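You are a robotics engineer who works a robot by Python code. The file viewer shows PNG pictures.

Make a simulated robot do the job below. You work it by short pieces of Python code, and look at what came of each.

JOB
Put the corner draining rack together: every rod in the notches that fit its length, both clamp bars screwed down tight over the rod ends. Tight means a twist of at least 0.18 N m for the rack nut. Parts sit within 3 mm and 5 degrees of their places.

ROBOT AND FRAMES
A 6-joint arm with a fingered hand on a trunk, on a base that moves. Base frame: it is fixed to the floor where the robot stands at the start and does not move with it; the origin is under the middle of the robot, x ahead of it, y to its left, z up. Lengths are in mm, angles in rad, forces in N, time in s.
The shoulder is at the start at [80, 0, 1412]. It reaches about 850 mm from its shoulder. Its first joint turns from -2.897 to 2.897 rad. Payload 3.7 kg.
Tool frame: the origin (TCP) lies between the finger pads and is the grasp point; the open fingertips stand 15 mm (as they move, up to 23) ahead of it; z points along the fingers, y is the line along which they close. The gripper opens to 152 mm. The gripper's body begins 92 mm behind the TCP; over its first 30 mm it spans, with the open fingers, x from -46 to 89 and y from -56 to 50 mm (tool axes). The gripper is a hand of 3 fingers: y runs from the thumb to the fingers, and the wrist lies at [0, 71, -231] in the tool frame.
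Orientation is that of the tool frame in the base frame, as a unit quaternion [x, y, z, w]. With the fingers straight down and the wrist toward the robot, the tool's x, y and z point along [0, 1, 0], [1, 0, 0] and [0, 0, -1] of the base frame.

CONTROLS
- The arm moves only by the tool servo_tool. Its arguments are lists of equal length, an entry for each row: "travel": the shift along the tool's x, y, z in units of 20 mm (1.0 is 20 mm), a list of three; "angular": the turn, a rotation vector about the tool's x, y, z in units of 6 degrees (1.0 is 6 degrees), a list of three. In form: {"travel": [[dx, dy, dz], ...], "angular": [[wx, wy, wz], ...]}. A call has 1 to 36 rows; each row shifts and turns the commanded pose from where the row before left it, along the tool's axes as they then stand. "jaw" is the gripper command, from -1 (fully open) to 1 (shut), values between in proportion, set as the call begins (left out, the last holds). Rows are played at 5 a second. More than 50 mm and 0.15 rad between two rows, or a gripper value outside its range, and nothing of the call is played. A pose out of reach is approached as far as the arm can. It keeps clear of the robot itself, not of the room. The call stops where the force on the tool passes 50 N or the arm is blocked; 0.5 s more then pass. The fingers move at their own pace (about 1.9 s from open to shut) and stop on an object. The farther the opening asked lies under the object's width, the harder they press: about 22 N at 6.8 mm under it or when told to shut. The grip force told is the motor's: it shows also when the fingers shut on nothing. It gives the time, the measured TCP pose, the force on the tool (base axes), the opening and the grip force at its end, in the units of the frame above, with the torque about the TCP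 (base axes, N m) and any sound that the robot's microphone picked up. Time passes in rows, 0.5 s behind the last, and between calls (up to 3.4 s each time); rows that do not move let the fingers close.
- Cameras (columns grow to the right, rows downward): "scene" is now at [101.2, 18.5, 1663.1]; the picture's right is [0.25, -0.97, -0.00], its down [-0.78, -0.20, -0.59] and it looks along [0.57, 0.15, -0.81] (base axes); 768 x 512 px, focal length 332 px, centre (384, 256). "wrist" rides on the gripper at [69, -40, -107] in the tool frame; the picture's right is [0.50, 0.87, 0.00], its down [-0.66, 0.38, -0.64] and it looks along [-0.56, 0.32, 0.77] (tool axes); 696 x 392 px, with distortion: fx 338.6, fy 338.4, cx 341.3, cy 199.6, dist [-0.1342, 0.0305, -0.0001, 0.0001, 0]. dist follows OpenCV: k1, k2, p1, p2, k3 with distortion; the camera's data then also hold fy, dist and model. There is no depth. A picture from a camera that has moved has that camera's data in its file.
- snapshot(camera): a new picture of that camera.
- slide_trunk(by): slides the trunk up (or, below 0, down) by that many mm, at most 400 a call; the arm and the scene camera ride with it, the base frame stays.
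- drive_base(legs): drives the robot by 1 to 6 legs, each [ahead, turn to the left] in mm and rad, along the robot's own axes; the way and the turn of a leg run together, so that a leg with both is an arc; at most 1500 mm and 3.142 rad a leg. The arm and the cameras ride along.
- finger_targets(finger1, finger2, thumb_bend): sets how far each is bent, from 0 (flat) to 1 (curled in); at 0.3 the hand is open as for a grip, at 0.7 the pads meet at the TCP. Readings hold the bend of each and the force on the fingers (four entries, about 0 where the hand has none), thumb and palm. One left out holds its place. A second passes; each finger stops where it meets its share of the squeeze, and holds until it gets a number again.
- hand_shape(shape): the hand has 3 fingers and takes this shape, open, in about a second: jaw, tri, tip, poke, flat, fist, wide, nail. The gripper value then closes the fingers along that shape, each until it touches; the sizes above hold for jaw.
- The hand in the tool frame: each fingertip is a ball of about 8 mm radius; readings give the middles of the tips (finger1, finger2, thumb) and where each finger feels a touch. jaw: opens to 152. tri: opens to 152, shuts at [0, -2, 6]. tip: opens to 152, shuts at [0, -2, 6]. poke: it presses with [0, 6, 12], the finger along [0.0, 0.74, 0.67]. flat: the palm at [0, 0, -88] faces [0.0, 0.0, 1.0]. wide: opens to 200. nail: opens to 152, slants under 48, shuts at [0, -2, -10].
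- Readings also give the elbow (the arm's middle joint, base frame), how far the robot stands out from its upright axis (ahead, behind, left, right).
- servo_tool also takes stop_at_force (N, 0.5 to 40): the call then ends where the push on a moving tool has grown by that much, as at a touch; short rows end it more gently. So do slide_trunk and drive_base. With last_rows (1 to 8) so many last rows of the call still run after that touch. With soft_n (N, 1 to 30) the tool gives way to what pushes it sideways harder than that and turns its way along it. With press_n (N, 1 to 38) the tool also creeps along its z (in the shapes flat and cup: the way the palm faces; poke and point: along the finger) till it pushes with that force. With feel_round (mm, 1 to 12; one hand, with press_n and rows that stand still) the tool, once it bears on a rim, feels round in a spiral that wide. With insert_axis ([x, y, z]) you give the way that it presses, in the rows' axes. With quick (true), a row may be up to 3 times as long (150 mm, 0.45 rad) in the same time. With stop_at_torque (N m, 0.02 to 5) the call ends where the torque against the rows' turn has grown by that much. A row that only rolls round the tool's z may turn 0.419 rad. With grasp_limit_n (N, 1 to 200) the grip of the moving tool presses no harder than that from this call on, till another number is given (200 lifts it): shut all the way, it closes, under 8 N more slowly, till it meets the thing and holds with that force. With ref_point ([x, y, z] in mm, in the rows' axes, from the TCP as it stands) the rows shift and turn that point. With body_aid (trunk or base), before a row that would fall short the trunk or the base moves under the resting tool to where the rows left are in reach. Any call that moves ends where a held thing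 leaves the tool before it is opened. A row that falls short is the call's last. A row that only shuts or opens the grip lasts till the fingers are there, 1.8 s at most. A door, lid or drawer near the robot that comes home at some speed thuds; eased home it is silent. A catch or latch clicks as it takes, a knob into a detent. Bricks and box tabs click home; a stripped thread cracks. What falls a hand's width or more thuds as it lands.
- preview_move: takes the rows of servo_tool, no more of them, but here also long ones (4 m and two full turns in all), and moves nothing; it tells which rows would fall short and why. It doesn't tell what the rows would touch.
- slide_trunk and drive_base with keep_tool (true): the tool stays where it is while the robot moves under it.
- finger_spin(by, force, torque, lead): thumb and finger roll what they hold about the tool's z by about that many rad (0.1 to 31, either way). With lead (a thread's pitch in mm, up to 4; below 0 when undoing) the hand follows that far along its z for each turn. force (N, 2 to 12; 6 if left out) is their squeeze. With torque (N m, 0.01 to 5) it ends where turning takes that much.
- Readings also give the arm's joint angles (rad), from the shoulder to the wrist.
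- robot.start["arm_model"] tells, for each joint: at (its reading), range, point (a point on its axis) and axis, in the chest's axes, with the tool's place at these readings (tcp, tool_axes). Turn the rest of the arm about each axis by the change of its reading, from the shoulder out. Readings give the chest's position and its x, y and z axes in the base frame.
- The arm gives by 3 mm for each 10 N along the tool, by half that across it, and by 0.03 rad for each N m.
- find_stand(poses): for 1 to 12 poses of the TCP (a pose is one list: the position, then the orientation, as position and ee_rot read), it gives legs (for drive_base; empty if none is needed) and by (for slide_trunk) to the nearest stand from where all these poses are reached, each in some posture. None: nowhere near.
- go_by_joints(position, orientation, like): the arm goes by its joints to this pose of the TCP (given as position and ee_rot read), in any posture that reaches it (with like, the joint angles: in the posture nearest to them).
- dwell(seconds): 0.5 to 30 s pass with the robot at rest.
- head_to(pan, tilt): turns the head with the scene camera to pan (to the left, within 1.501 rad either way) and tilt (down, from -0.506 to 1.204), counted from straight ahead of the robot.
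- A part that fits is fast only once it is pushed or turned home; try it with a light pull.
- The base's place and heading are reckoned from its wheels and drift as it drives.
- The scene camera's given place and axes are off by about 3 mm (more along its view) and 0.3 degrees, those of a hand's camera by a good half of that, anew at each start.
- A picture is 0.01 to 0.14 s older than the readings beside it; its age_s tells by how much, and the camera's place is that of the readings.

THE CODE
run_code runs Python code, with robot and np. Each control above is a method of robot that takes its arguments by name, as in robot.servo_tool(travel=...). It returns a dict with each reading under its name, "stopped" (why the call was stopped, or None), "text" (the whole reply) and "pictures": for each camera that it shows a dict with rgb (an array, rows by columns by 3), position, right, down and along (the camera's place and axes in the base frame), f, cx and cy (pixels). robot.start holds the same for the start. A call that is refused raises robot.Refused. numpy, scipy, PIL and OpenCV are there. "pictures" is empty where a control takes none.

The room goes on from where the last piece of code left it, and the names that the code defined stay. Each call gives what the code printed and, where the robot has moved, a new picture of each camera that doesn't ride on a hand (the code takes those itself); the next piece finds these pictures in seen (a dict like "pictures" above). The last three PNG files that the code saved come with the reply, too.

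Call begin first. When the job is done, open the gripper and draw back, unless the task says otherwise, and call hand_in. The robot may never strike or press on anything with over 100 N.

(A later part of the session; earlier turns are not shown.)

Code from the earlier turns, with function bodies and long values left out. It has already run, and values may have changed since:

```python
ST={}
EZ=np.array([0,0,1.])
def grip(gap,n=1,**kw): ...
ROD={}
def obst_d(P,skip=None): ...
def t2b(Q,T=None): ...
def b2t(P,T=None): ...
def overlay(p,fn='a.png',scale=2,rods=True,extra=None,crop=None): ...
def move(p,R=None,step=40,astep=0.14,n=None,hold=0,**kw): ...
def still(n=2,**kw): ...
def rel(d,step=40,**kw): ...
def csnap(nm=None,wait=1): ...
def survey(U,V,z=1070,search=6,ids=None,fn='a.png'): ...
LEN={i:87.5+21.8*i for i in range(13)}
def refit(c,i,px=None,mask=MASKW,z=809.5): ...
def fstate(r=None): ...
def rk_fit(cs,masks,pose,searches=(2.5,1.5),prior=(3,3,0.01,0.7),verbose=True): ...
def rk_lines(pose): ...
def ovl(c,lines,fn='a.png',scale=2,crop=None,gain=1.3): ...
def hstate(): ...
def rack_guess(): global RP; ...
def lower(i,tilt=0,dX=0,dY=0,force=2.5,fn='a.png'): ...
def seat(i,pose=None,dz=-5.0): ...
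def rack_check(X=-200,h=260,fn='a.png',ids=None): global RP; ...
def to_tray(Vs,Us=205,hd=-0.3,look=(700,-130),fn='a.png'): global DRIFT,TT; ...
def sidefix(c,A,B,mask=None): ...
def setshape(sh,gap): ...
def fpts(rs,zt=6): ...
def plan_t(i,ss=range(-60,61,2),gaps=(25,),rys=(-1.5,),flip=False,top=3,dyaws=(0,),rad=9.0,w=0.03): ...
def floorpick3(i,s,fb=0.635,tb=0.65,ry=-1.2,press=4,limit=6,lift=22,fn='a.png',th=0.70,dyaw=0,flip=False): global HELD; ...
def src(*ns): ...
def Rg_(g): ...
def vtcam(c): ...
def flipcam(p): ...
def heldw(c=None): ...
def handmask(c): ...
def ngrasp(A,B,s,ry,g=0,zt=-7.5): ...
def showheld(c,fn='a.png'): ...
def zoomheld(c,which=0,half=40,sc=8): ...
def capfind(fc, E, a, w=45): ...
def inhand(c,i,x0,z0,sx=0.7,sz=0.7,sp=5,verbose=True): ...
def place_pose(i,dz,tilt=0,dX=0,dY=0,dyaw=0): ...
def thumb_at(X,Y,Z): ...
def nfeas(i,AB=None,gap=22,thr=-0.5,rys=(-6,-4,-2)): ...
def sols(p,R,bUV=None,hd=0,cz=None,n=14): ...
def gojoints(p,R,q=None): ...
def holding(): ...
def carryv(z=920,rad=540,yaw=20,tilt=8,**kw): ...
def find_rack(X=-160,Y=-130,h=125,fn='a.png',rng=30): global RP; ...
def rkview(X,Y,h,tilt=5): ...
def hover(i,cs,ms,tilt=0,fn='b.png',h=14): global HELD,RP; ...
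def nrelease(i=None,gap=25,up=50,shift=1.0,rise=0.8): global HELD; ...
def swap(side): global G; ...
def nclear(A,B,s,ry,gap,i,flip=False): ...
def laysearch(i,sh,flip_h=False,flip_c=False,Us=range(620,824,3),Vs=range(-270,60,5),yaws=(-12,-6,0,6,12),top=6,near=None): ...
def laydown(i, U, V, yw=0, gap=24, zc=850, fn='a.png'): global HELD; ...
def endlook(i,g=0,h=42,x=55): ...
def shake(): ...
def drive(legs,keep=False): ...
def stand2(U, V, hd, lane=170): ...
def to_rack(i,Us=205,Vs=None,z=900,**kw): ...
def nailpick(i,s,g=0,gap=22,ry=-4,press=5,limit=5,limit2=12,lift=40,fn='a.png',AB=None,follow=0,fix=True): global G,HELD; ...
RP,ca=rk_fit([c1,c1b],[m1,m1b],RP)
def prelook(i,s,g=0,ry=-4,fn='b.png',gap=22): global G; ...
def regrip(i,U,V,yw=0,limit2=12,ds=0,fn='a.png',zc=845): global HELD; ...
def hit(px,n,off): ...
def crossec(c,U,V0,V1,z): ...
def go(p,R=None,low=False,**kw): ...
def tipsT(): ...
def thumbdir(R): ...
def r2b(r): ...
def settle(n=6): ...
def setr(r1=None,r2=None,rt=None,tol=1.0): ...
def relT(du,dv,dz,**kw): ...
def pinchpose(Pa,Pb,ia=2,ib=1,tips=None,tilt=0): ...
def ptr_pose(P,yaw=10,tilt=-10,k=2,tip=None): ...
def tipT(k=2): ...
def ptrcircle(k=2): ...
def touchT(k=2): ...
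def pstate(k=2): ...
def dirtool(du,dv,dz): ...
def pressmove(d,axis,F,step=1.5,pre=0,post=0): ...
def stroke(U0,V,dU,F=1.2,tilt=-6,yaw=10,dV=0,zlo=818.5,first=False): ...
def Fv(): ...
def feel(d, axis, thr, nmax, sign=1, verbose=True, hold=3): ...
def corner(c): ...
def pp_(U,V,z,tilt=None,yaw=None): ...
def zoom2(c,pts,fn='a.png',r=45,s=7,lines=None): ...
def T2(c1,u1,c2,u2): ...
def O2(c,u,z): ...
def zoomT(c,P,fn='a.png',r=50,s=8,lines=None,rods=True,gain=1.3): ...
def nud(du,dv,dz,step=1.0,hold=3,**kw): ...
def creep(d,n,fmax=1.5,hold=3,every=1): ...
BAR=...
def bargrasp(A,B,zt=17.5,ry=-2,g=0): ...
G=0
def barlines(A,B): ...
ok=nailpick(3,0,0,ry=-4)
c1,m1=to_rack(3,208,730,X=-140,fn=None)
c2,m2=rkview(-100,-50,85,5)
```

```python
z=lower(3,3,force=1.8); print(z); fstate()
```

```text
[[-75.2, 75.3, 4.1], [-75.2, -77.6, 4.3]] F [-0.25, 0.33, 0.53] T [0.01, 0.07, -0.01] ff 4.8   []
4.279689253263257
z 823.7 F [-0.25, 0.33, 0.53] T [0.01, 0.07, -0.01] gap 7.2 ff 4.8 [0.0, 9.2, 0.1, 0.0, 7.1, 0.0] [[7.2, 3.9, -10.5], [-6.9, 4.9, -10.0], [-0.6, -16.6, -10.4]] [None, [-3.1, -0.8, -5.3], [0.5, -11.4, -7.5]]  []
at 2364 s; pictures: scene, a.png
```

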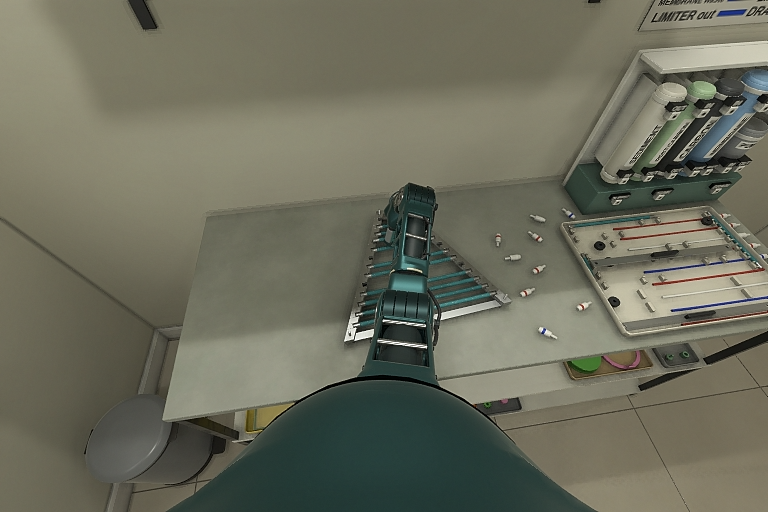

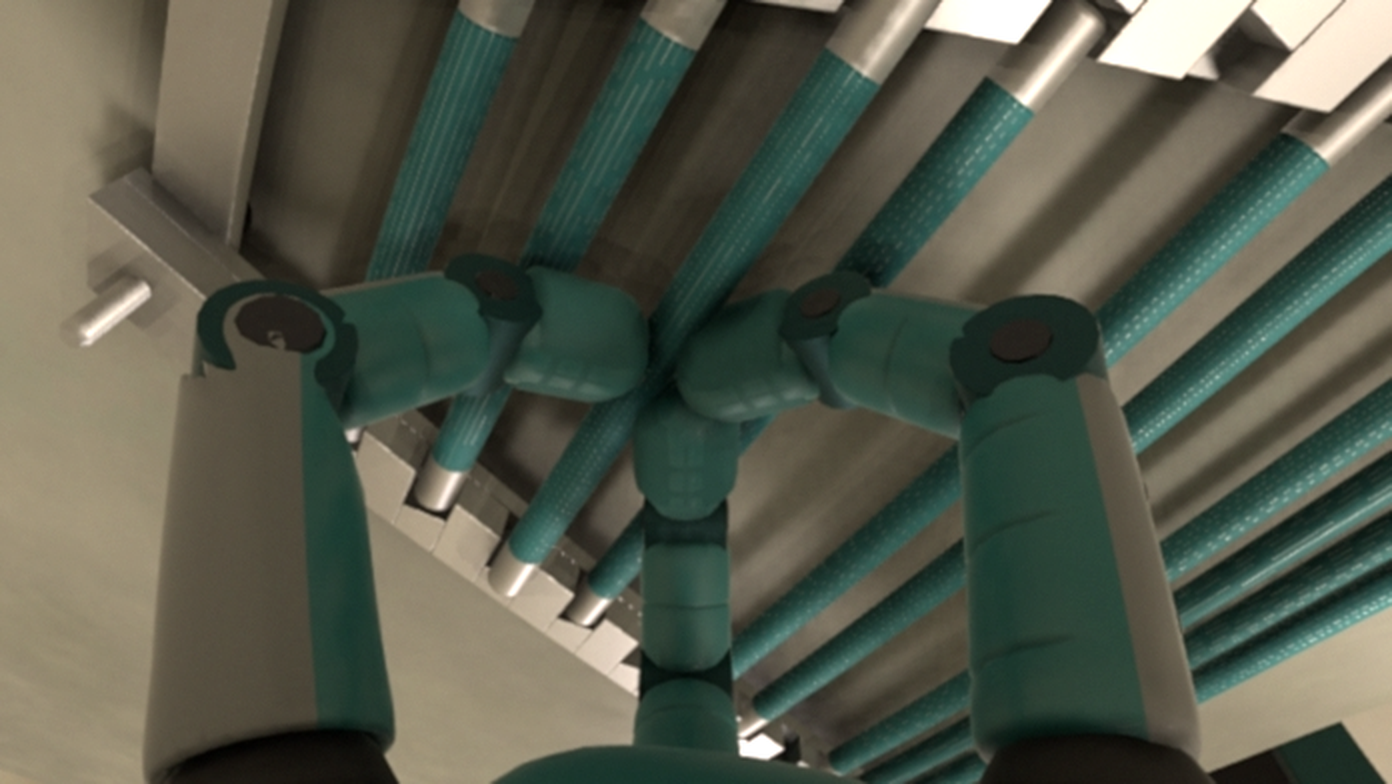

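```python
nud(0,0,-0.6,hold=4); fstate()
c=csnap(wait=0); HELD=inhand(c,3,ST['x0'],ST['z0'],sp=10); RP,ca=rk_fit([c1,c2,c],[m1,m2,handmask(c)],RP); hstate()
zoom2(ca[-1],[heldw(c)[0],heldw(c)[1]+(heldw(c)[0]-heldw(c)[1])*0.13],lines=rk_lines(RP))
```

```text
z 823.3 F [0.21, -0.07, 2.08] T [0.04, 0.06, -0.01] gap 7.2 ff 4.9 [0.0, 10.9, 0.0, 0.0, 7.0, 0.0] [[7.2, 3.9, -10.5], [-6.9, 4.9, -10.0], [-0.6, -16.6, -10.4]] [None, [-3.3, -0.7, -5.2], [0.5, -12.0, -7.3]]  []
inhand [-76.5  -7.   -7.5] [76.4 -7.5 -6.2] n 27 w 9.63 ends [-1, 1] res 0.19 [ 0.1 -0.3 -0.   0.1  0.1  0.   0. ]
rack [668.3844, 685.3305, 0.2322, 826.7205] d [-0.023, -0.086, -0.0, 0.228] [27, 18, 4] res 0.08
[[-75.5, 75.4, 3.4], [-74.6, -77.5, 3.9]] F [0.21, -0.07, 2.08] T [0.04, 0.06, -0.01] ff 4.9   []
at 2365 s; pictures: scene, a.png
```

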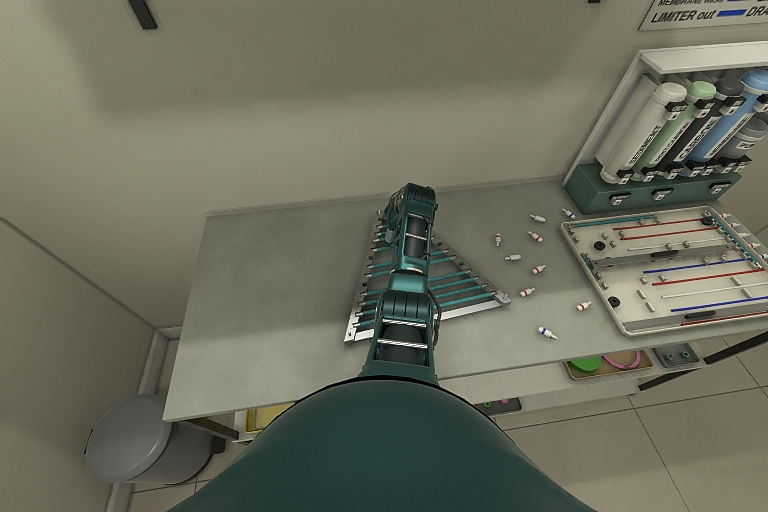

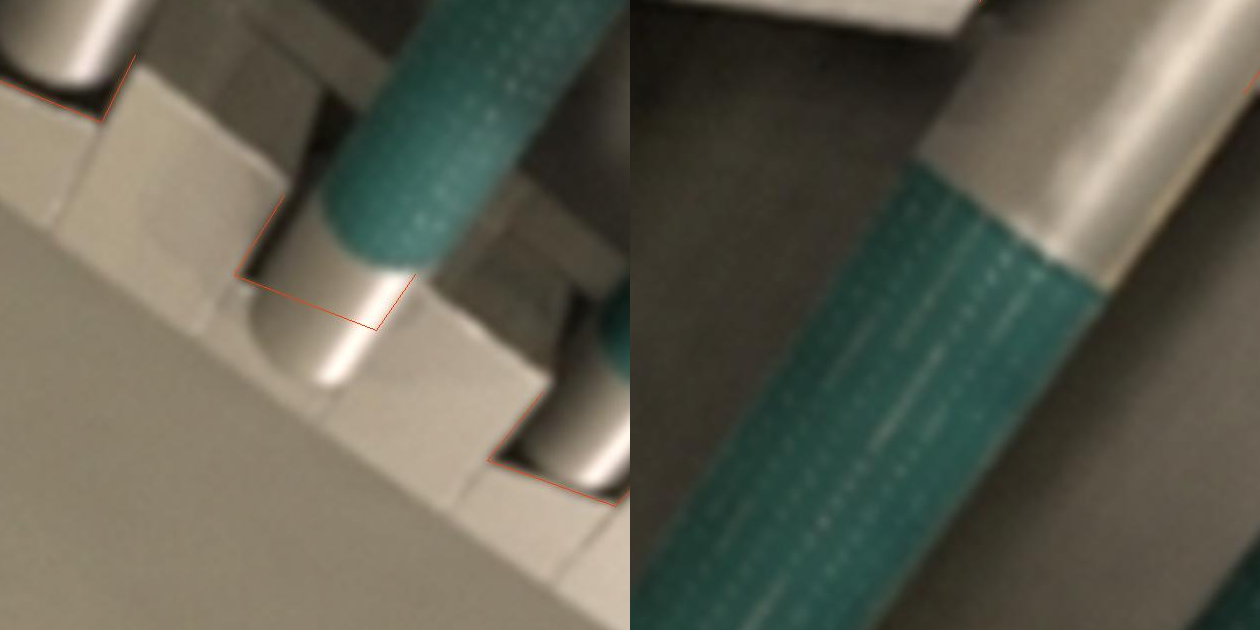

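```python
nud(0,0,2.5,hold=1)
p,R=place_pose(3,6,-2,0.3,0.5); print(sols(p,R)); move(p,R,astep=0.03,hold=3); hstate()
nud(0,0,-8,step=0.8,hold=0,stop_at_force=1.5); still(3); hstate(); fstate()
c=csnap(wait=0); HELD=inhand(c,3,ST['x0'],ST['z0'],sp=10); hstate()
```

```text
[([0.11, 0.78, 0.0, 0.88, 0.25, -1.04, 2.72], 0.28)]
[[-74.6, 76.8, 6.0], [-74.9, -76.1, 6.1]] F [0.06, 0.06, -0.23] T [0.0, -0.01, 0.0] ff 4.9   []
[[-75.1, 77.6, 2.5], [-75.4, -75.3, 3.0]] F [0.39, -0.99, 0.69] T [-0.01, -0.02, -0.03] ff 4.5   []
z 823.1 F [0.39, -0.99, 0.69] T [-0.01, -0.02, -0.03] gap 6.9 ff 4.5 [0.0, 8.6, 0.0, 0.0, 7.6, 0.0] [[7.2, 3.9, -10.5], [-6.9, 4.9, -10.0], [-0.6, -16.6, -10.4]] [None, [-3.2, -1.5, -5.8], [-0.3, -13.9, -7.1]]  []
inhand [-76.5  -6.3  -8. ] [76.4 -8.2 -5.7] n 27 w 9.55 ends [-1, 1] res 0.1 [ 0.  -0.3 -0.1  0.   0.3  0.   0. ]
[[-75.8, 77.3, 3.3], [-74.8, -75.6, 2.7]] F [0.39, -0.99, 0.69] T [-0.01, -0.02, -0.03] ff 4.5   []
at 2369 s; pictures: scene
```

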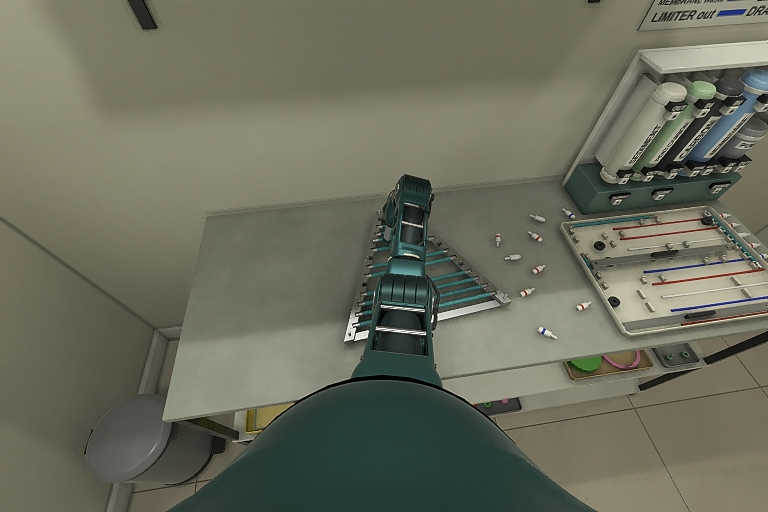

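```python
nud(0,-0.5,0,hold=0)
ok=nrelease(3,gap=20,up=70,rise=1.0,shift=0.3); print(ok); assert ok
rel([0,0,110]); ca=rack_check(-130,245,ids=[1,2,3,4,6],fn='b.png')
```

```text
z 825.9 F [0.05, -0.21, 0.51] T [0.0, 0.0, 0.03] gap 19.9 ff 0.2 [0.0, 0.1, 0.0, 0.1, 0.0, 0.0] [[15.7, 8.9, -10.1], [-15.9, 8.6, -10.1], [-0.4, -18.6, -9.9]] None  []
True
rack [668.9927, 684.5667, 0.2331, 826.8147] d [0.608, -0.764, 0.001, 0.094] [34] res 0.06
1 want X -25.0 [-25.1  55.4  -5. ] [-25.6 -53.9  -5. ] 1 1 L 109.3 w 10.43
2 want X -49.9 [-49.8  65.3  -5. ] [-50.2 -65.9  -5. ] 1 1 L 131.2 w 10.76
3 want X -74.9 [-74.1  77.8  -5. ] [-75.2 -75.6  -5. ] 1 1 L 153.4 w 10.66
4 want X -99.9 [-100.2   88.8   -5. ] [-100.7  -86.5   -5. ] 1 1 L 175.4 w 10.38
6 want X -149.8 [-151.   109.9   -5. ] [-150.9 -109.5   -5. ] 1 1 L 219.4 w 10.58
at 2380 s; pictures: scene, b.png
```

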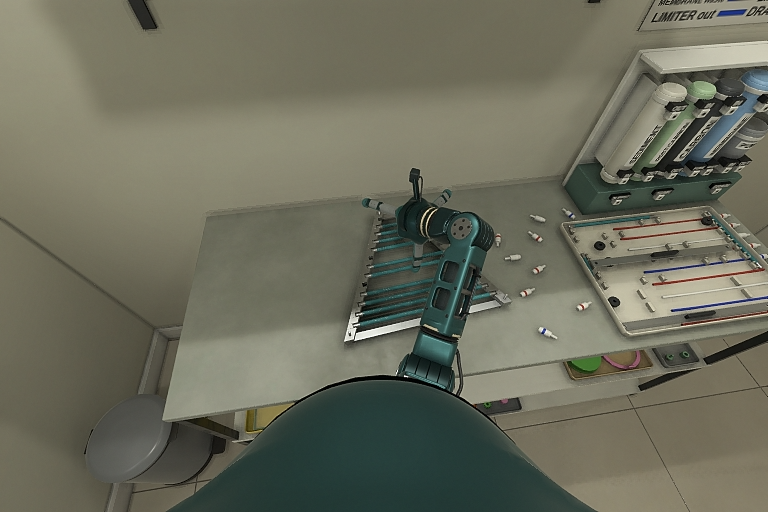

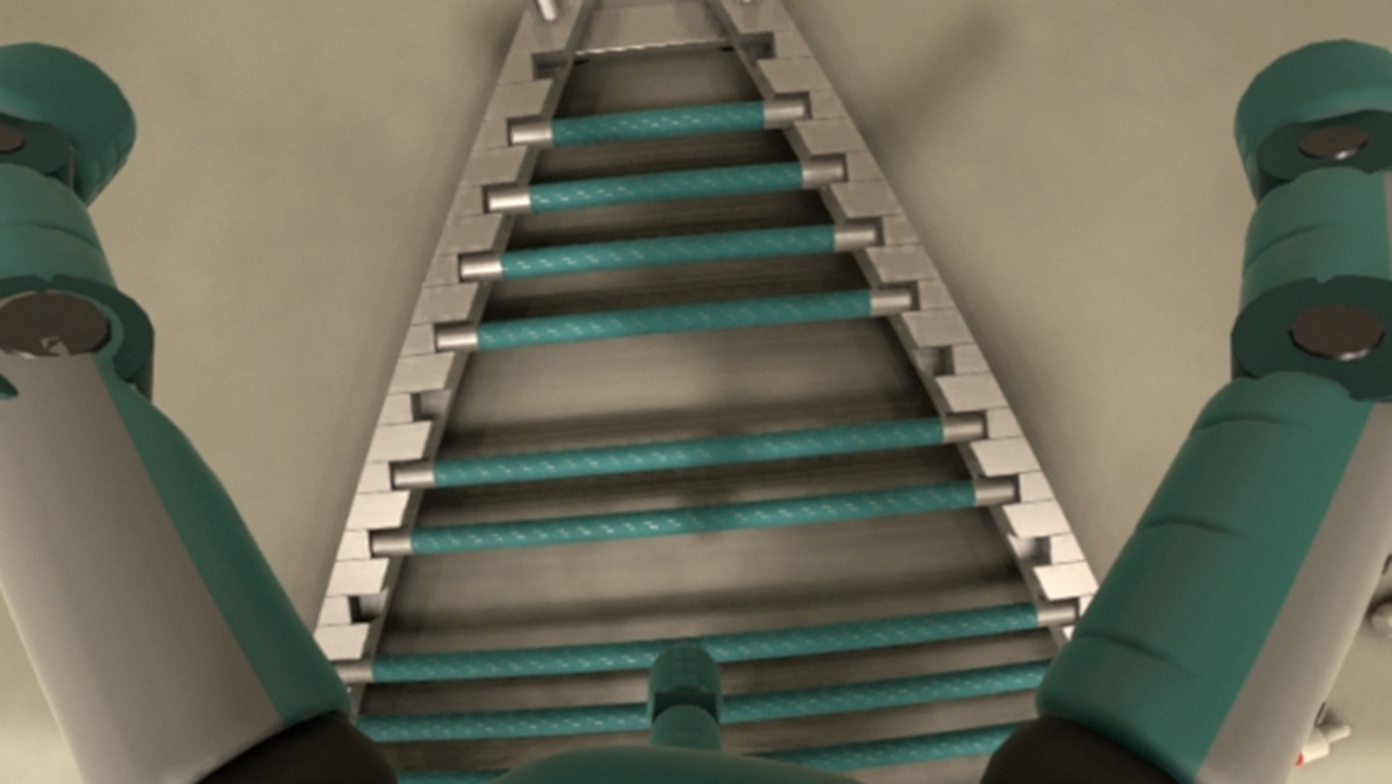

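```python
c=to_tray(-90,Us=205,look=(740,-230)); refit(c,5)
B1=BAR[1]; BAR[1]=[np.array([588,101.,818]),np.array([588,-271.,818])]
for ang in (12,16,20,22,30,33,36,40):
    A=np.array([535,-338,809.5]); B=A+LEN[5]*np.array([np.cos(np.radians(ang)),np.sin(np.radians(ang)),0])
    P=A+(B-A)*np.linspace(0.1,1,40)[:,None]; print('ang',ang,'rod clear',(obst_d(P,5).min()-5).round(1),B.round()); nfeas(5,(A,B),thr=1.0)
BAR[1]=B1
```

```text
stand [208. -90.] -0.272
tray 10 / 16 [-2.097039e+02 -1.762870e+01  1.580000e-02 -4.413000e-01] res px 0.18
tray 12 / 12 [-2.101608e+02 -1.711880e+01  1.440000e-02  1.801000e-01] res px 0.42
base [201. -86.]
rod 5 [ 850.6 -337.2  809.5] [ 654.6 -336.6  809.5] moved [ 1.4  0.9 -0. ] [ 2.  -0.7 -0. ] L 195.9 52 1 1 9.4
ang 12 rod clear 0.4 [ 727. -297.  810.]
5 norm []
5 flip []
ang 16 rod clear 7.4 [ 724. -284.  810.]
5 norm []
5 flip []
ang 20 rod clear 8.7 [ 720. -271.  810.]
5 norm [(16, 1.7, -2), (20, 2.6, -2), (24, 3.6, -2), (28, 4.7, -2), (32, 4.5, -2), (36, 2.5, -2)]
5 flip []
ang 22 rod clear 3.2 [ 717. -264.  810.]
5 norm [(8, 1.4, -2), (12, 2.4, -2), (16, 3.5, -2), (20, 4.6, -2), (24, 4.5, -4), (28, 4.2, -6), (32, 4.2, -6), (36, 3.3, -4), (40, 3.7, -2), (44, 1.9, -2)]
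5 flip []
ang 30 rod clear -0.9 [ 705. -240.  810.]
5 norm [(8, 3.2, -6), (12, 1.1, -6)]
5 flip [(60, 1.5, -2), (56, 3.3, -2), (52, 5.2, -2), (48, 6.6, -2), (44, 6.6, -2), (40, 4.3, -2), (36, 1.3, -2), (-8, 1.6, -2), (-12, 3.6, -2), (-16, 3.3, -4), (-20, 1.6, -4)]
ang 33 rod clear 7.7 [ 700. -231.  810.]
5 norm [(72, 1.9, -2)]
5 flip [(48, 3.6, -2), (44, 3.9, -2), (-16, 2.4, -2)]
ang 36 rod clear 3.3 [ 694. -223.  810.]
5 norm [(56, 1.8, -2), (60, 4.0, -2), (64, 5.8, -2), (68, 7.9, -2), (72, 9.2, -2), (76, 7.5, -2), (80, 5.2, -2)]
5 flip []
ang 40 rod clear -3.6 [ 686. -212.  810.]
5 norm [(56, 2.6, -4), (60, 6.5, -4), (64, 10.4, -4), (68, 11.4, -6), (72, 9.4, -6), (76, 7.5, -6), (80, 5.4, -6)]
5 flip []
at 2399 s; pictures: scene, a.png
```

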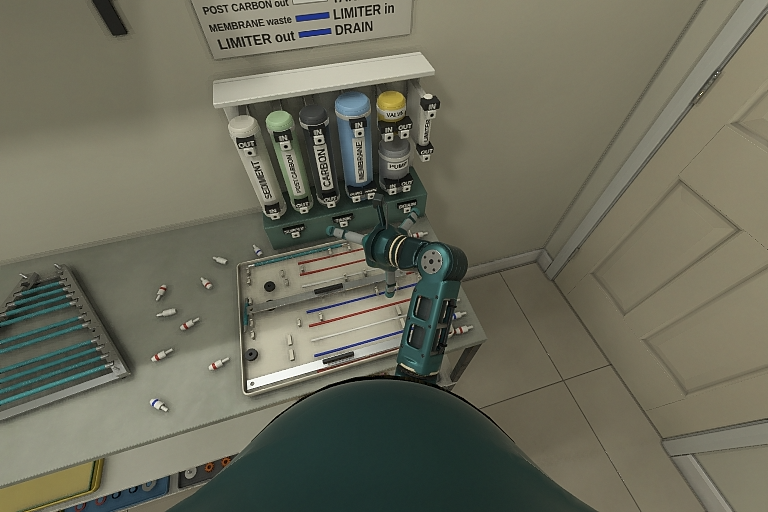

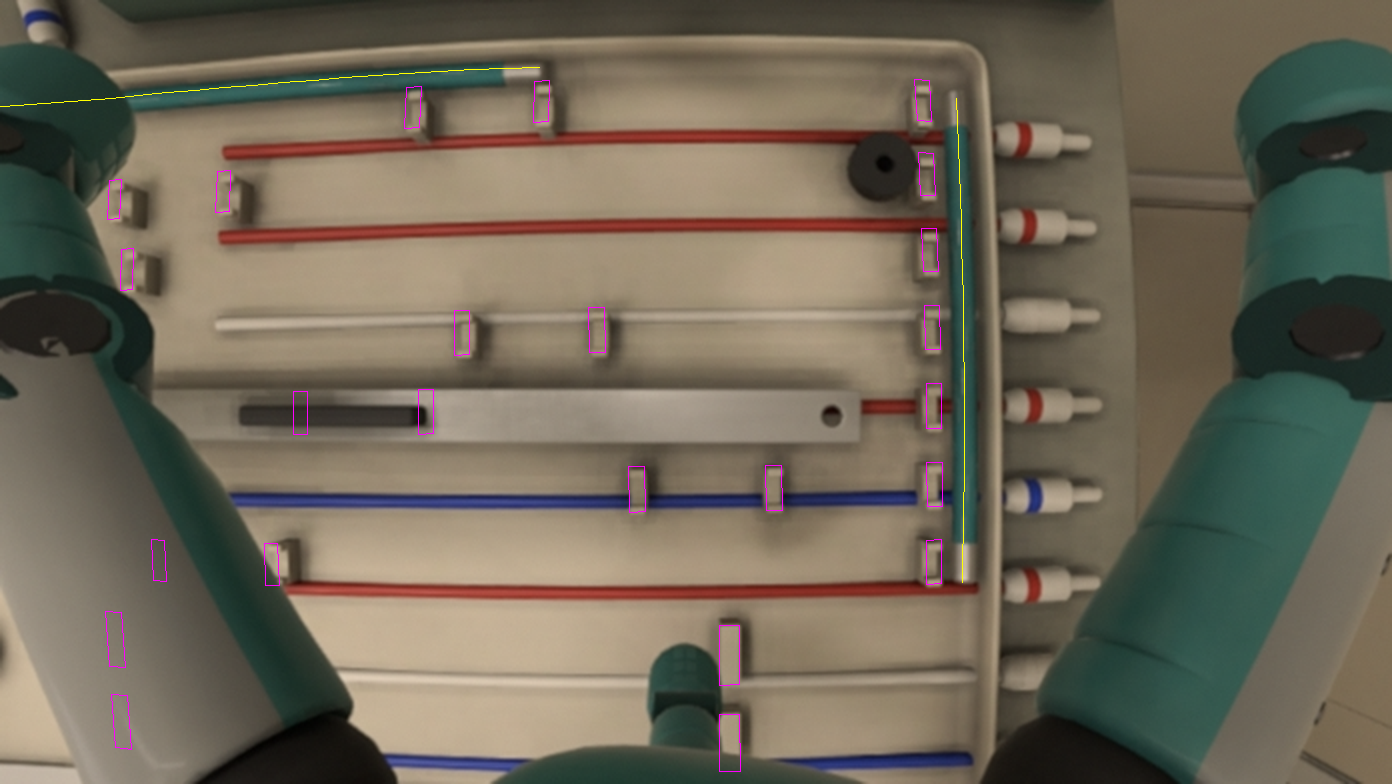

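```python
print(b2t(O2(c,(831,416),822.5)).round(1),BAR[1])
def barlines(A,B,hh=11):
    a=(B-A)/np.linalg.norm(B-A); n=np.cross(EZ,a); n/=np.linalg.norm(n); up=np.cross(a,n); C=(A+B)/2; ts=np.linspace(-1,1,40); out=[]
    for s in(-1,1): out.append([C+a*196.5*t+n*10*s for t in ts]); out.append([C+a*196.5*s+n*10*t for t in(-1,1)]); out.append([C+a*35*t+n*3.5*s+up*hh for t in ts]); out.append([C+a*35*s+n*3.5*t+up*hh for t in(-1,1)])
    for P in(A,B): out.append([P+4*(a*np.cos(t)+n*np.sin(t)) for t in np.linspace(0,6.3,16)])
    return out
def barhover(A,B,g=0,ry=-4.2,gap=20,fn='a.png'):
    global G
    pg,Rg=bargrasp(A,B,ry=ry,g=g); G=g
    if ST['p'][2]<900: rel([0,0,905-ST['p'][2]])
    go(pg+[0,0,90],Rg); still(1,grasp_limit_n=200); setshape('tip',gap)
    go(pg+[0,0,22],Rg,step=15); c=csnap(wait=2); ovl(c,barlines(A,B),fn,gain=1.15); return c
A,B=[t2b(P) for P in BAR[1]]; print(sols(*bargrasp(A,B)),sols(*bargrasp(t2b([590,101,818]),t2b([590,-271,818]))))
```

```text
[ 720.3 -279.8  822.3] [array([723.75977138,  92.70360854, 823.07392032]), array([ 719.80257121, -279.0168717 ,  823.07392032])]
[] []
at 2399 s; pictures: none, as the robot has not moved
```

```python
c=to_tray(20,Us=215,look=(730,-120),fn=None)
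A,B=[t2b(P) for P in BAR[1]]; print(sols(*bargrasp(A,B)),sols(*bargrasp(t2b([590,101,818]),t2b([590,-271,818]))))
c=barhover(A,B)
```

```text
stand [214.  21.] -0.332
tray 19 / 21 [-2.113304e+02 -2.573490e+01  4.800000e-03 -1.457000e-01] res px 0.41
tray 16 / 16 [-2.111779e+02 -2.570800e+01  4.200000e-03 -3.831000e-01] res px 0.24
base [214.  28.]
[([-0.08, 0.28, 0.0, 1.81, 0.16, -1.41, 2.93], 0.08)] [([0.03, -0.08, 0.0, 2.25, 0.23, -1.51, 2.84], 0.16)]
at 2427 s; pictures: scene, a.png
```

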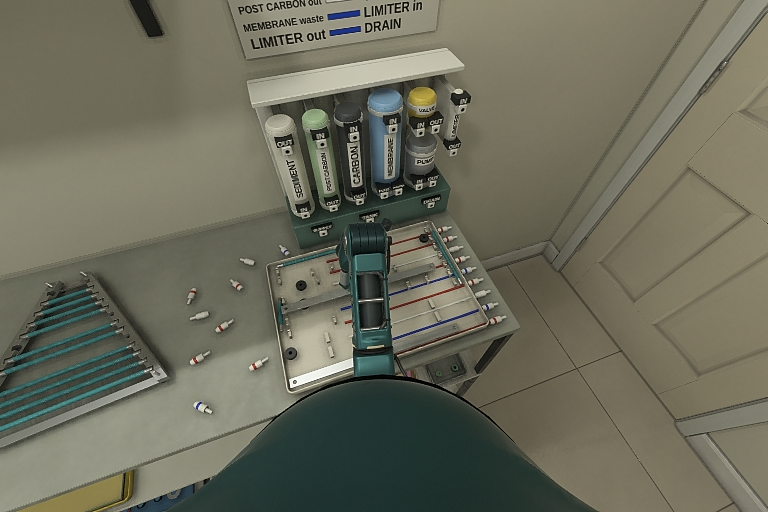

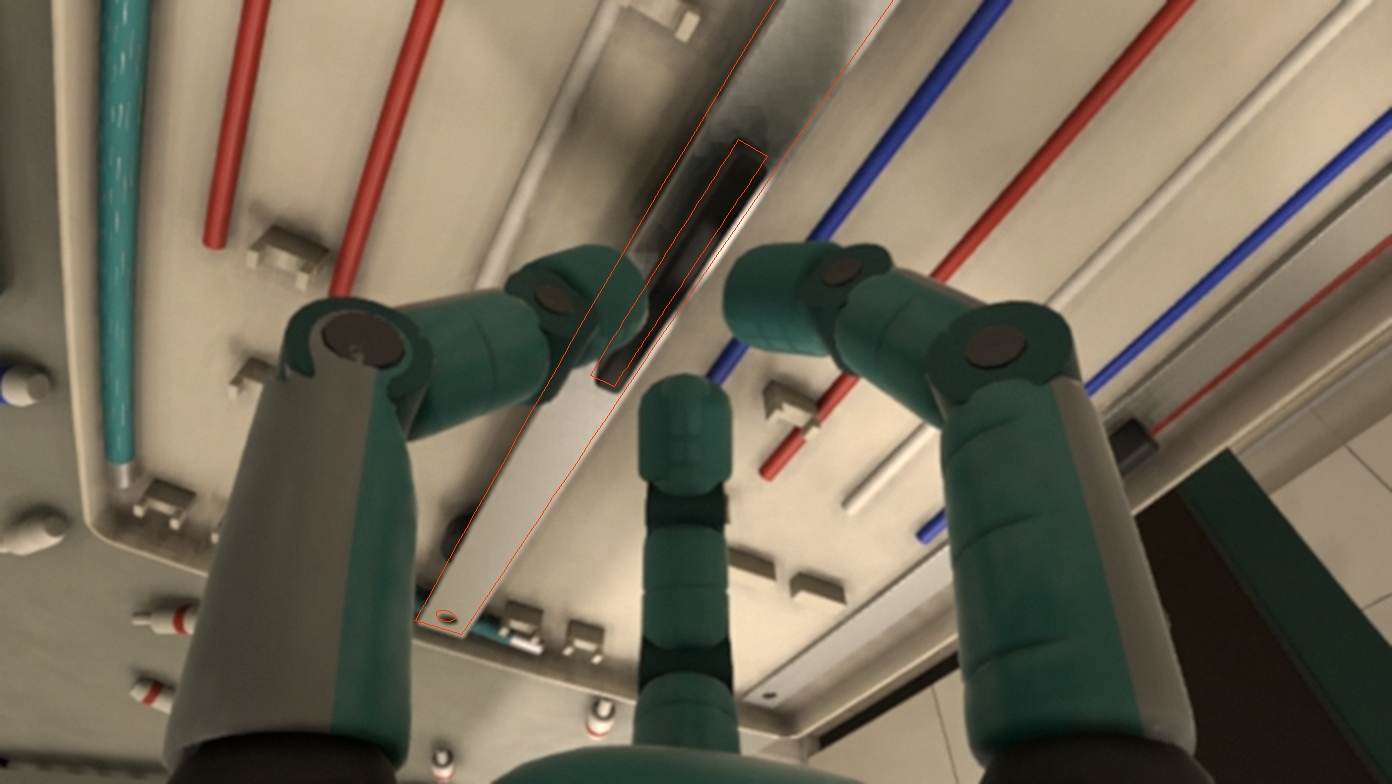

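```python
def barpick(A,B,g=0,ry=-4.2,lim=12,up=28):
    pg,Rg=bargrasp(A,B,zt=16.4,ry=ry,g=g)
    move(pg+[0,0,8],Rg,step=4,hold=1); grip(17); move(pg+[0,0,-1.5],Rg,step=1.0,stop_at_force=2.0); still(3); fstate()
    if ST['p'][2]>pg[2]+3: print('stands high'); return False
    nud(0,0,0.2,hold=0); still(8,jaw=1,grasp_limit_n=lim); still(3); fstate()
    ST['bpick']=(A.copy(),B.copy(),ST['p'].copy(),ST['R'].copy())
    nud(0,0,6,step=1,hold=4); fstate()
    if Fv()[2]>-1.6: print('no weight'); return False
    nud(0,0,up-6,step=3,hold=3); return True
def barset(ztcp,margin=5):
    dz=ST['p'][2]-ztcp-margin
    if dz>0: nud(0,0,-dz,step=3,hold=3)
    for k in range(30):
        F=Fv()
        if F[2]>-0.5: break
        nud(0,0,-0.6,hold=3)
    fstate()
def barfree(up=60):
    still(4,grasp_limit_n=2); grip(26); still(3); fstate(); nud(0,0,15,step=3,hold=0); nud(0,0,up-15,step=15,hold=0,grasp_limit_n=200)
ok=barpick(A,B); print(ok)
if ok:
    print(b2t(ST['p']).round(1))
    pg,Rg=bargrasp(t2b([590,101,817.7]),t2b([590,-271,817.7]),zt=16.4,ry=-5)
    go(np.r_[pg[:2],ST['p'][2]],Rg,step=8); move(pg+[0,0,10],Rg,step=4,hold=2); fstate()
    c=csnap(wait=0); ovl(c,barlines(t2b([590,101,827.7]),t2b([590,-271,827.7])),'a.png',gain=1.15)
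```

```text
z 839.7 F [0.38, 0.45, 0.6] T [-0.02, -0.01, 0.03] gap 17.3 ff 0.1 [0.4, 0.3, 0.1, 0.0, 0.4, 0.1] [[15.3, 7.4, 6.2], [-15.4, 7.7, 5.8], [-0.3, -16.3, 6.6]] [[15.1, 3.8, 15.7], None, [0.1, -8.3, 5.4]]  []
z 839.5 F [-0.47, -0.21, -0.1] T [0.0, -0.01, 0.02] gap 9.3 ff 11.5 [0.1, 0.0, 0.1, 0.0, 10.7, 0.0] [[5.5, 3.2, 4.8], [-7.2, 2.9, 4.1], [0.6, -16.2, 5.7]] [None, None, [0.4, -11.7, 6.1]]  []
z 844.9 F [0.03, 0.03, -2.35] T [-0.05, 0.01, 0.0] gap 9.3 ff 12.1 [0.0, 0.0, 0.0, 0.1, 10.4, 0.0] [[5.5, 3.2, 4.8], [-7.2, 2.9, 4.1], [0.6, -16.2, 5.7]] [None, None, [0.1, -11.3, 6.0]]  []
True
[716.7 -94.1 867. ]
z 844.2 F [-0.2, -0.06, -2.54] T [0.0, 0.04, 0.04] gap 9.3 ff 11.2 [0.0, 0.1, 0.0, 0.1, 10.2, 0.0] [[5.5, 3.2, 4.8], [-7.2, 2.9, 4.1], [0.6, -16.2, 5.7]] [None, None, [0.2, -11.0, 6.2]]  []
at 2446 s; pictures: scene, a.png
```

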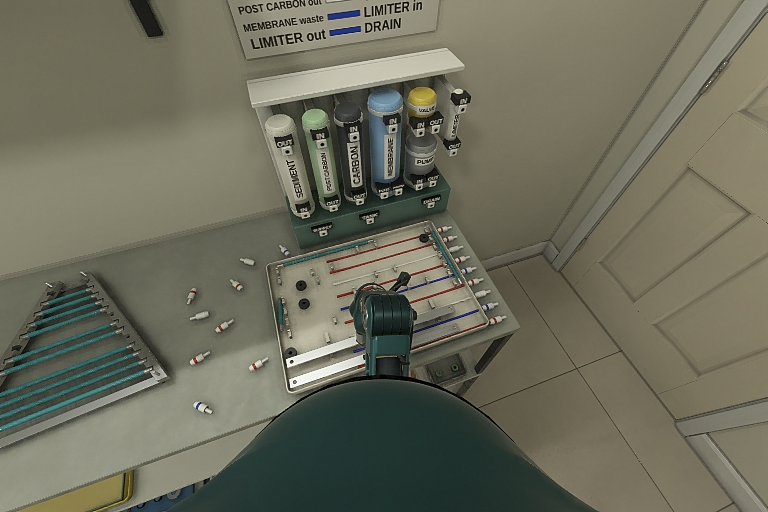

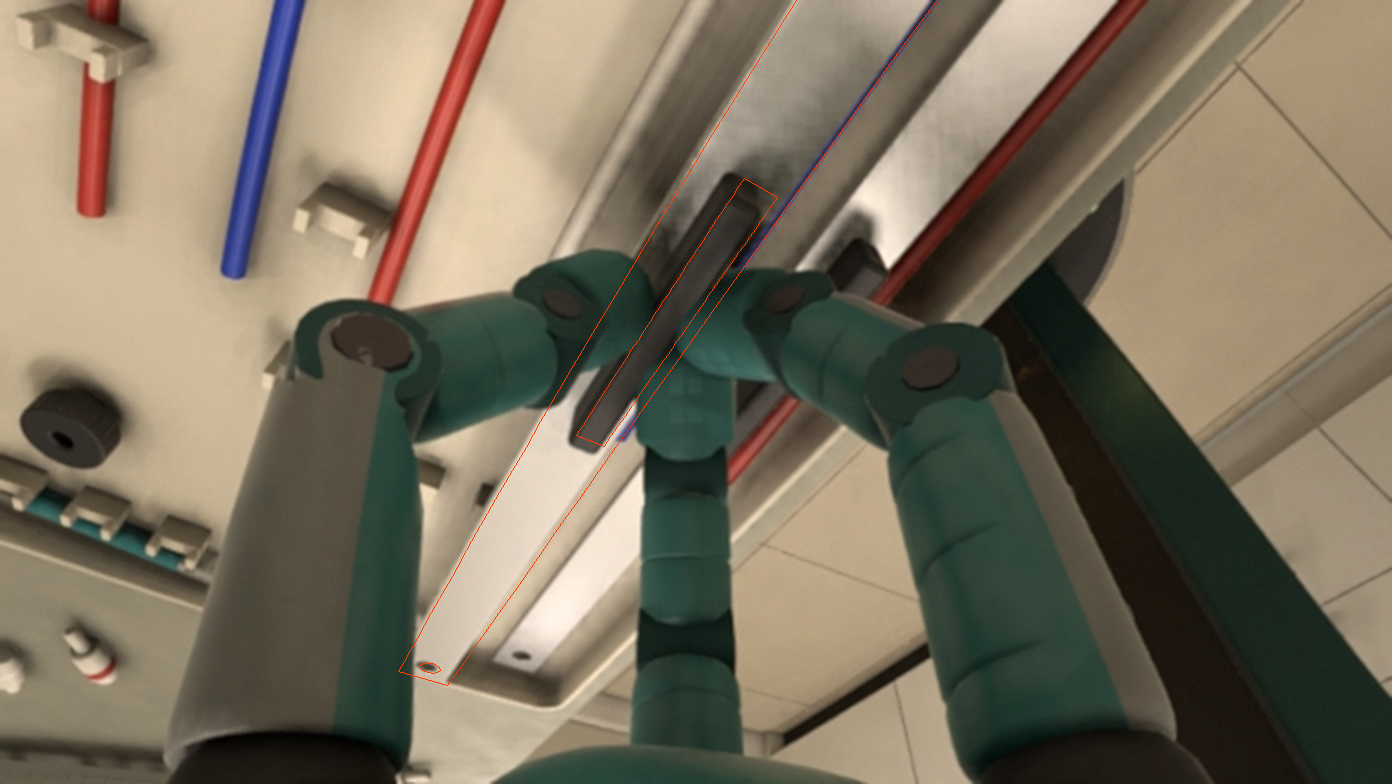

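```python
nud(-2.5,0,0,hold=0); barset(pg[2],4); barfree()
BAR[1]=[np.array([589,101.,818]),np.array([589,-271.,818])]
c=survey(770,-260,search=6,fn=None); refit(c,5); overlay(c,'a.png')
```

```text
z 834.0 F [0.36, 0.17, -0.47] T [0.0, -0.07, 0.0] gap 9.4 ff 12.3 [0.1, 0.1, 0.1, 0.0, 10.9, 0.0] [[5.5, 3.2, 4.8], [-7.2, 2.9, 4.1], [0.6, -16.2, 5.7]] [None, None, [-0.3, -11.3, 6.0]]  []
z 833.9 F [0.07, 0.0, -0.14] T [0.01, -0.03, 0.01] gap 25.5 ff 0.0 [0.0, 0.0, 0.0, 0.0, 0.0, 0.1] [[19.1, 11.3, 6.6], [-18.9, 10.9, 7.8], [-0.1, -20.9, 6.4]] None  []
tray 10 / 11 [-2.103032e+02 -2.429640e+01 -7.000000e-04  6.816000e-01] res px 0.16
rod 5 [ 850.8 -337.1  809.5] [ 655.  -337.1  809.5] moved [ 0.2  0.1 -0. ] [ 0.4 -0.5 -0. ] L 195.7 51 1 1 9.4
at 2466 s; pictures: scene, a.png
```

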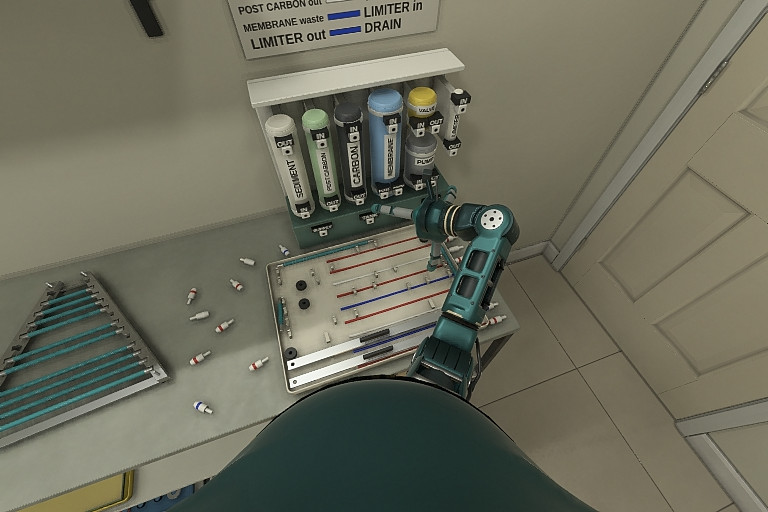

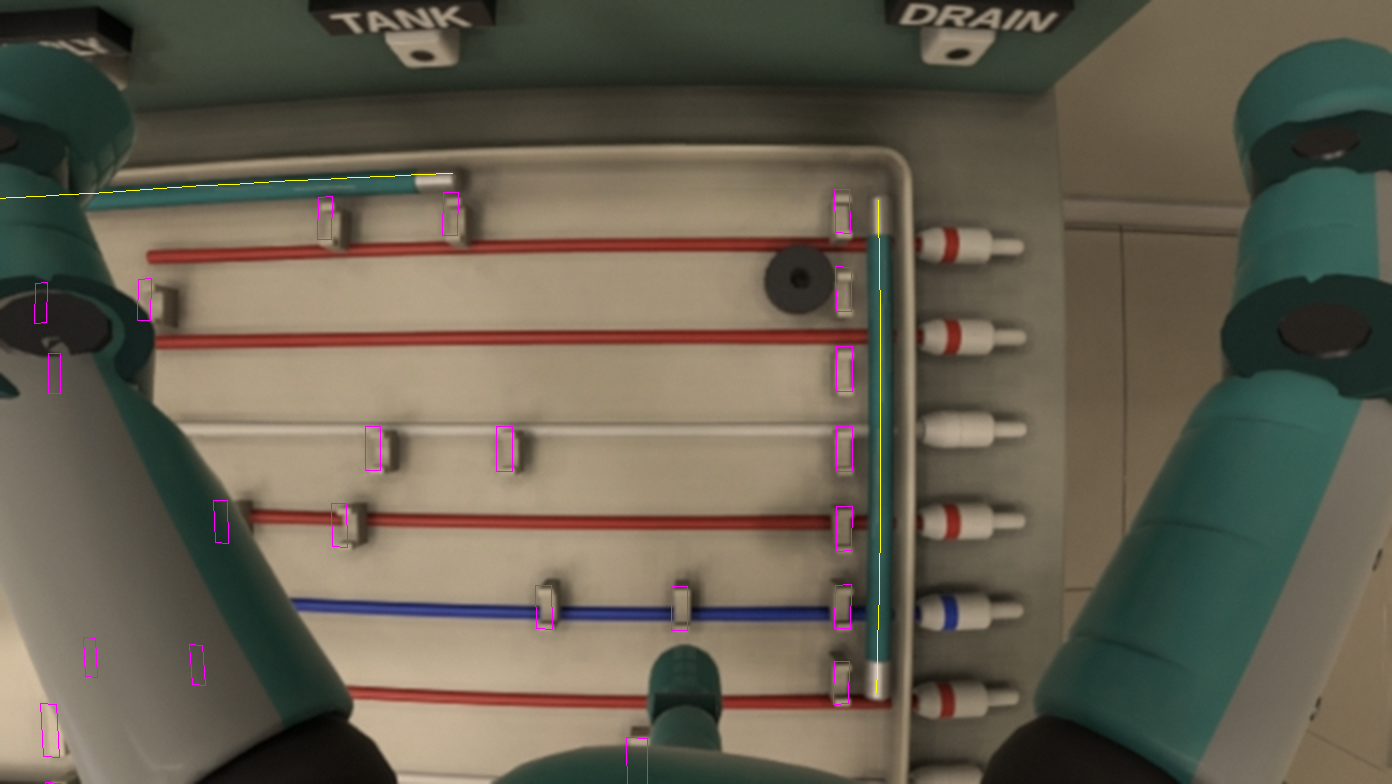

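```python
still(2,jaw=-1,grasp_limit_n=200); tp=settle(); print(tp)
TL=-8; YW=8
print(sols(*pp_(858,-336,810)),sols(*pp_(735,-336,810)),sols(*pp_(725,-265,840)))
go(*pp_(820,-330,900)); go(*pp_(850,-333,845)); tp=settle()
move(*pp_(852,-333,830),step=5); move(*pp_(852,-333,822.5),step=2,stop_at_force=2); still(3); pstate()
def feeln(d,axis,thr,nmax,sign=1,hold=3):
    still(4); f0=Fv()[axis]
    for k in range(nmax):
        nud(*d,hold=hold)
        if sign*(Fv()[axis]-f0)>thr: pstate(); return True
    print('nothing felt',end=' '); pstate(); return False
feeln((0.7,0,0),0,0.7,14,-1)
```

```text
[[ 9.500e+01  5.450e+01 -9.600e+00]
 [-9.440e+01  5.520e+01 -9.200e+00]
 [ 1.000e-01 -1.086e+02 -1.090e+01]]
[([0.36, 0.95, 0.0, 0.5, 0.46, -1.1, 2.17], 0.47)] [([0.53, 0.54, 0.0, 1.32, 0.46, -1.54, 2.19], 0.47)] [([0.44, 0.39, 0.0, 1.69, 0.44, -1.7, 2.37], 0.31)]
tip [ 851.6 -332.8  822.8] touch None F(U,V,z) [ 0.  -0.2 -0. ] ff 0.0 
tip [ 858.  -333.6  822.3] touch [ 866.5 -337.9  821.7] F(U,V,z) [-0.9  0.2 -0.1] ff 0.7
at 2483 s; pictures: scene
```

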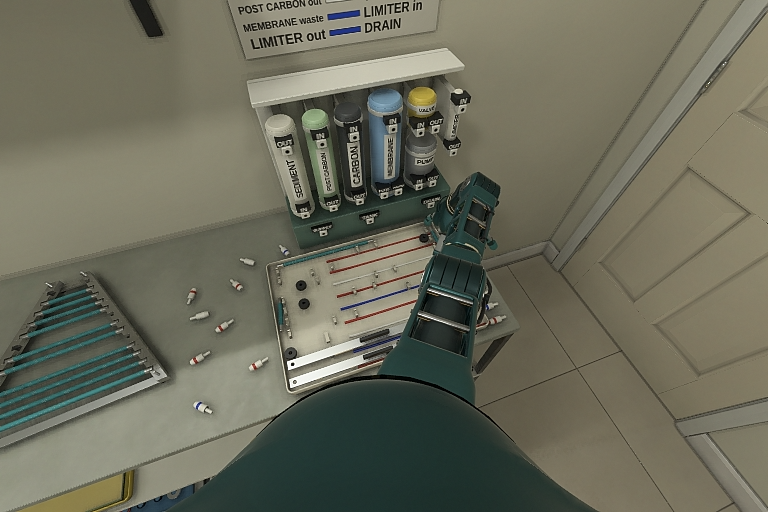

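```python
nud(-1.5,0,0,hold=3); pstate()
feeln((0,-0.7,0),1,0.6,14,1); vw=tipT()[1]
nud(0,2.0,0,hold=3); pstate(); nud(0.5,0,0,hold=3); pstate()
creep((0,0,-1),11,fmax=1.6)
```

```text
tip [ 857.4 -333.6  822.8] touch [ 865.  -337.6  820.4] F(U,V,z) [-0.5 -0.  -0.1] ff 0.4 
tip [ 856.9 -337.2  823.1] touch [ 857.1 -345.   821.1] F(U,V,z) [0.3 1.1 0.2] ff 1.0 
tip [ 856.7 -335.4  823.2] touch None F(U,V,z) [0.  0.2 0.5] ff 0.1 
tip [ 856.9 -335.4  823.3] touch None F(U,V,z) [-0.   0.2 -0.3] ff 0.1 
tip [ 856.9 -334.8  821.8] touch None F(U,V,z) [0.1 0.2 0.2] ff 0.1 
tip [ 857.  -334.7  820.6] touch None F(U,V,z) [-0.2  0.2  0.4] ff 0.0 
tip [ 856.7 -335.2  819.6] touch None F(U,V,z) [ 0.5  0.3 -0. ] ff 0.2 
tip [ 856.8 -335.2  818.8] touch None F(U,V,z) [ 0.1 -0.   0.3] ff 0.1 
tip [ 857.2 -335.2  817.9] touch [ 860.2 -338.6  817.3] F(U,V,z) [-0.3  0.5  0.6] ff 0.7 
tip [ 857.1 -335.2  817.6] touch [ 858.6 -338.   816.3] F(U,V,z) [-0.6  0.3  0.4] ff 1.6 
tip [ 856.7 -335.2  816.2] touch [ 852.6 -340.8  815.7] F(U,V,z) [0.4 0.3 0.2] ff 0.4 
tip [ 857.1 -335.6  814.9] touch [ 859.9 -340.3  816.6] F(U,V,z) [-0.5  0.4  0.2] ff 0.6 
tip [ 857.3 -335.4  814.1] touch [ 859.3 -339.2  815.1] F(U,V,z) [-0.3  0.3  0.1] ff 0.9 
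tip [ 857.8 -335.5  813. ] touch [ 858.9 -338.6  813.9] F(U,V,z) [-0.2 -0.1  0. ] ff 0.3 
tip [ 858.1 -335.5  812.4] touch None F(U,V,z) [-0.   0.2 -0.5] ff 0.3
at 2503 s; pictures: scene
```

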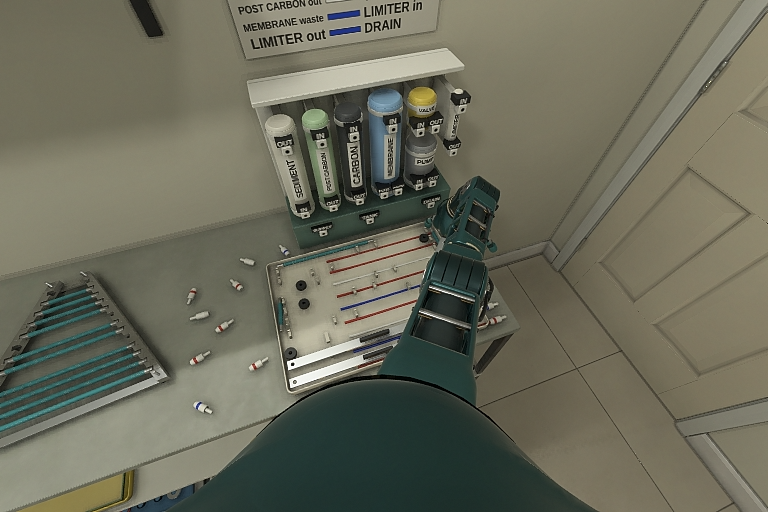

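```python
nud(-1,0.5,0,hold=0)
ok=creep((-10,0,0),11,fmax=1.3)
if ok: creep((-1,0,0),16,fmax=1.0)
c=csnap(wait=0); ovl(c,[],'a.png',gain=1.4)
```

```text
tip [ 846.5 -336.2  811.7] touch None F(U,V,z) [-0.1  0.5 -0.1] ff 0.3 
tip [ 835.8 -336.1  811.8] touch None F(U,V,z) [-0.   0.3  0.1] ff 0.3 
tip [ 824.9 -336.6  811.8] touch [ 823.  -342.8  815.4] F(U,V,z) [ 0.4  0.9 -0.1] ff 0.7 
tip [ 815.2 -336.8  812.3] touch [ 813.4 -344.   816.2] F(U,V,z) [1.  1.  0.1] ff 1.2
at 2515 s; pictures: scene, a.png
```

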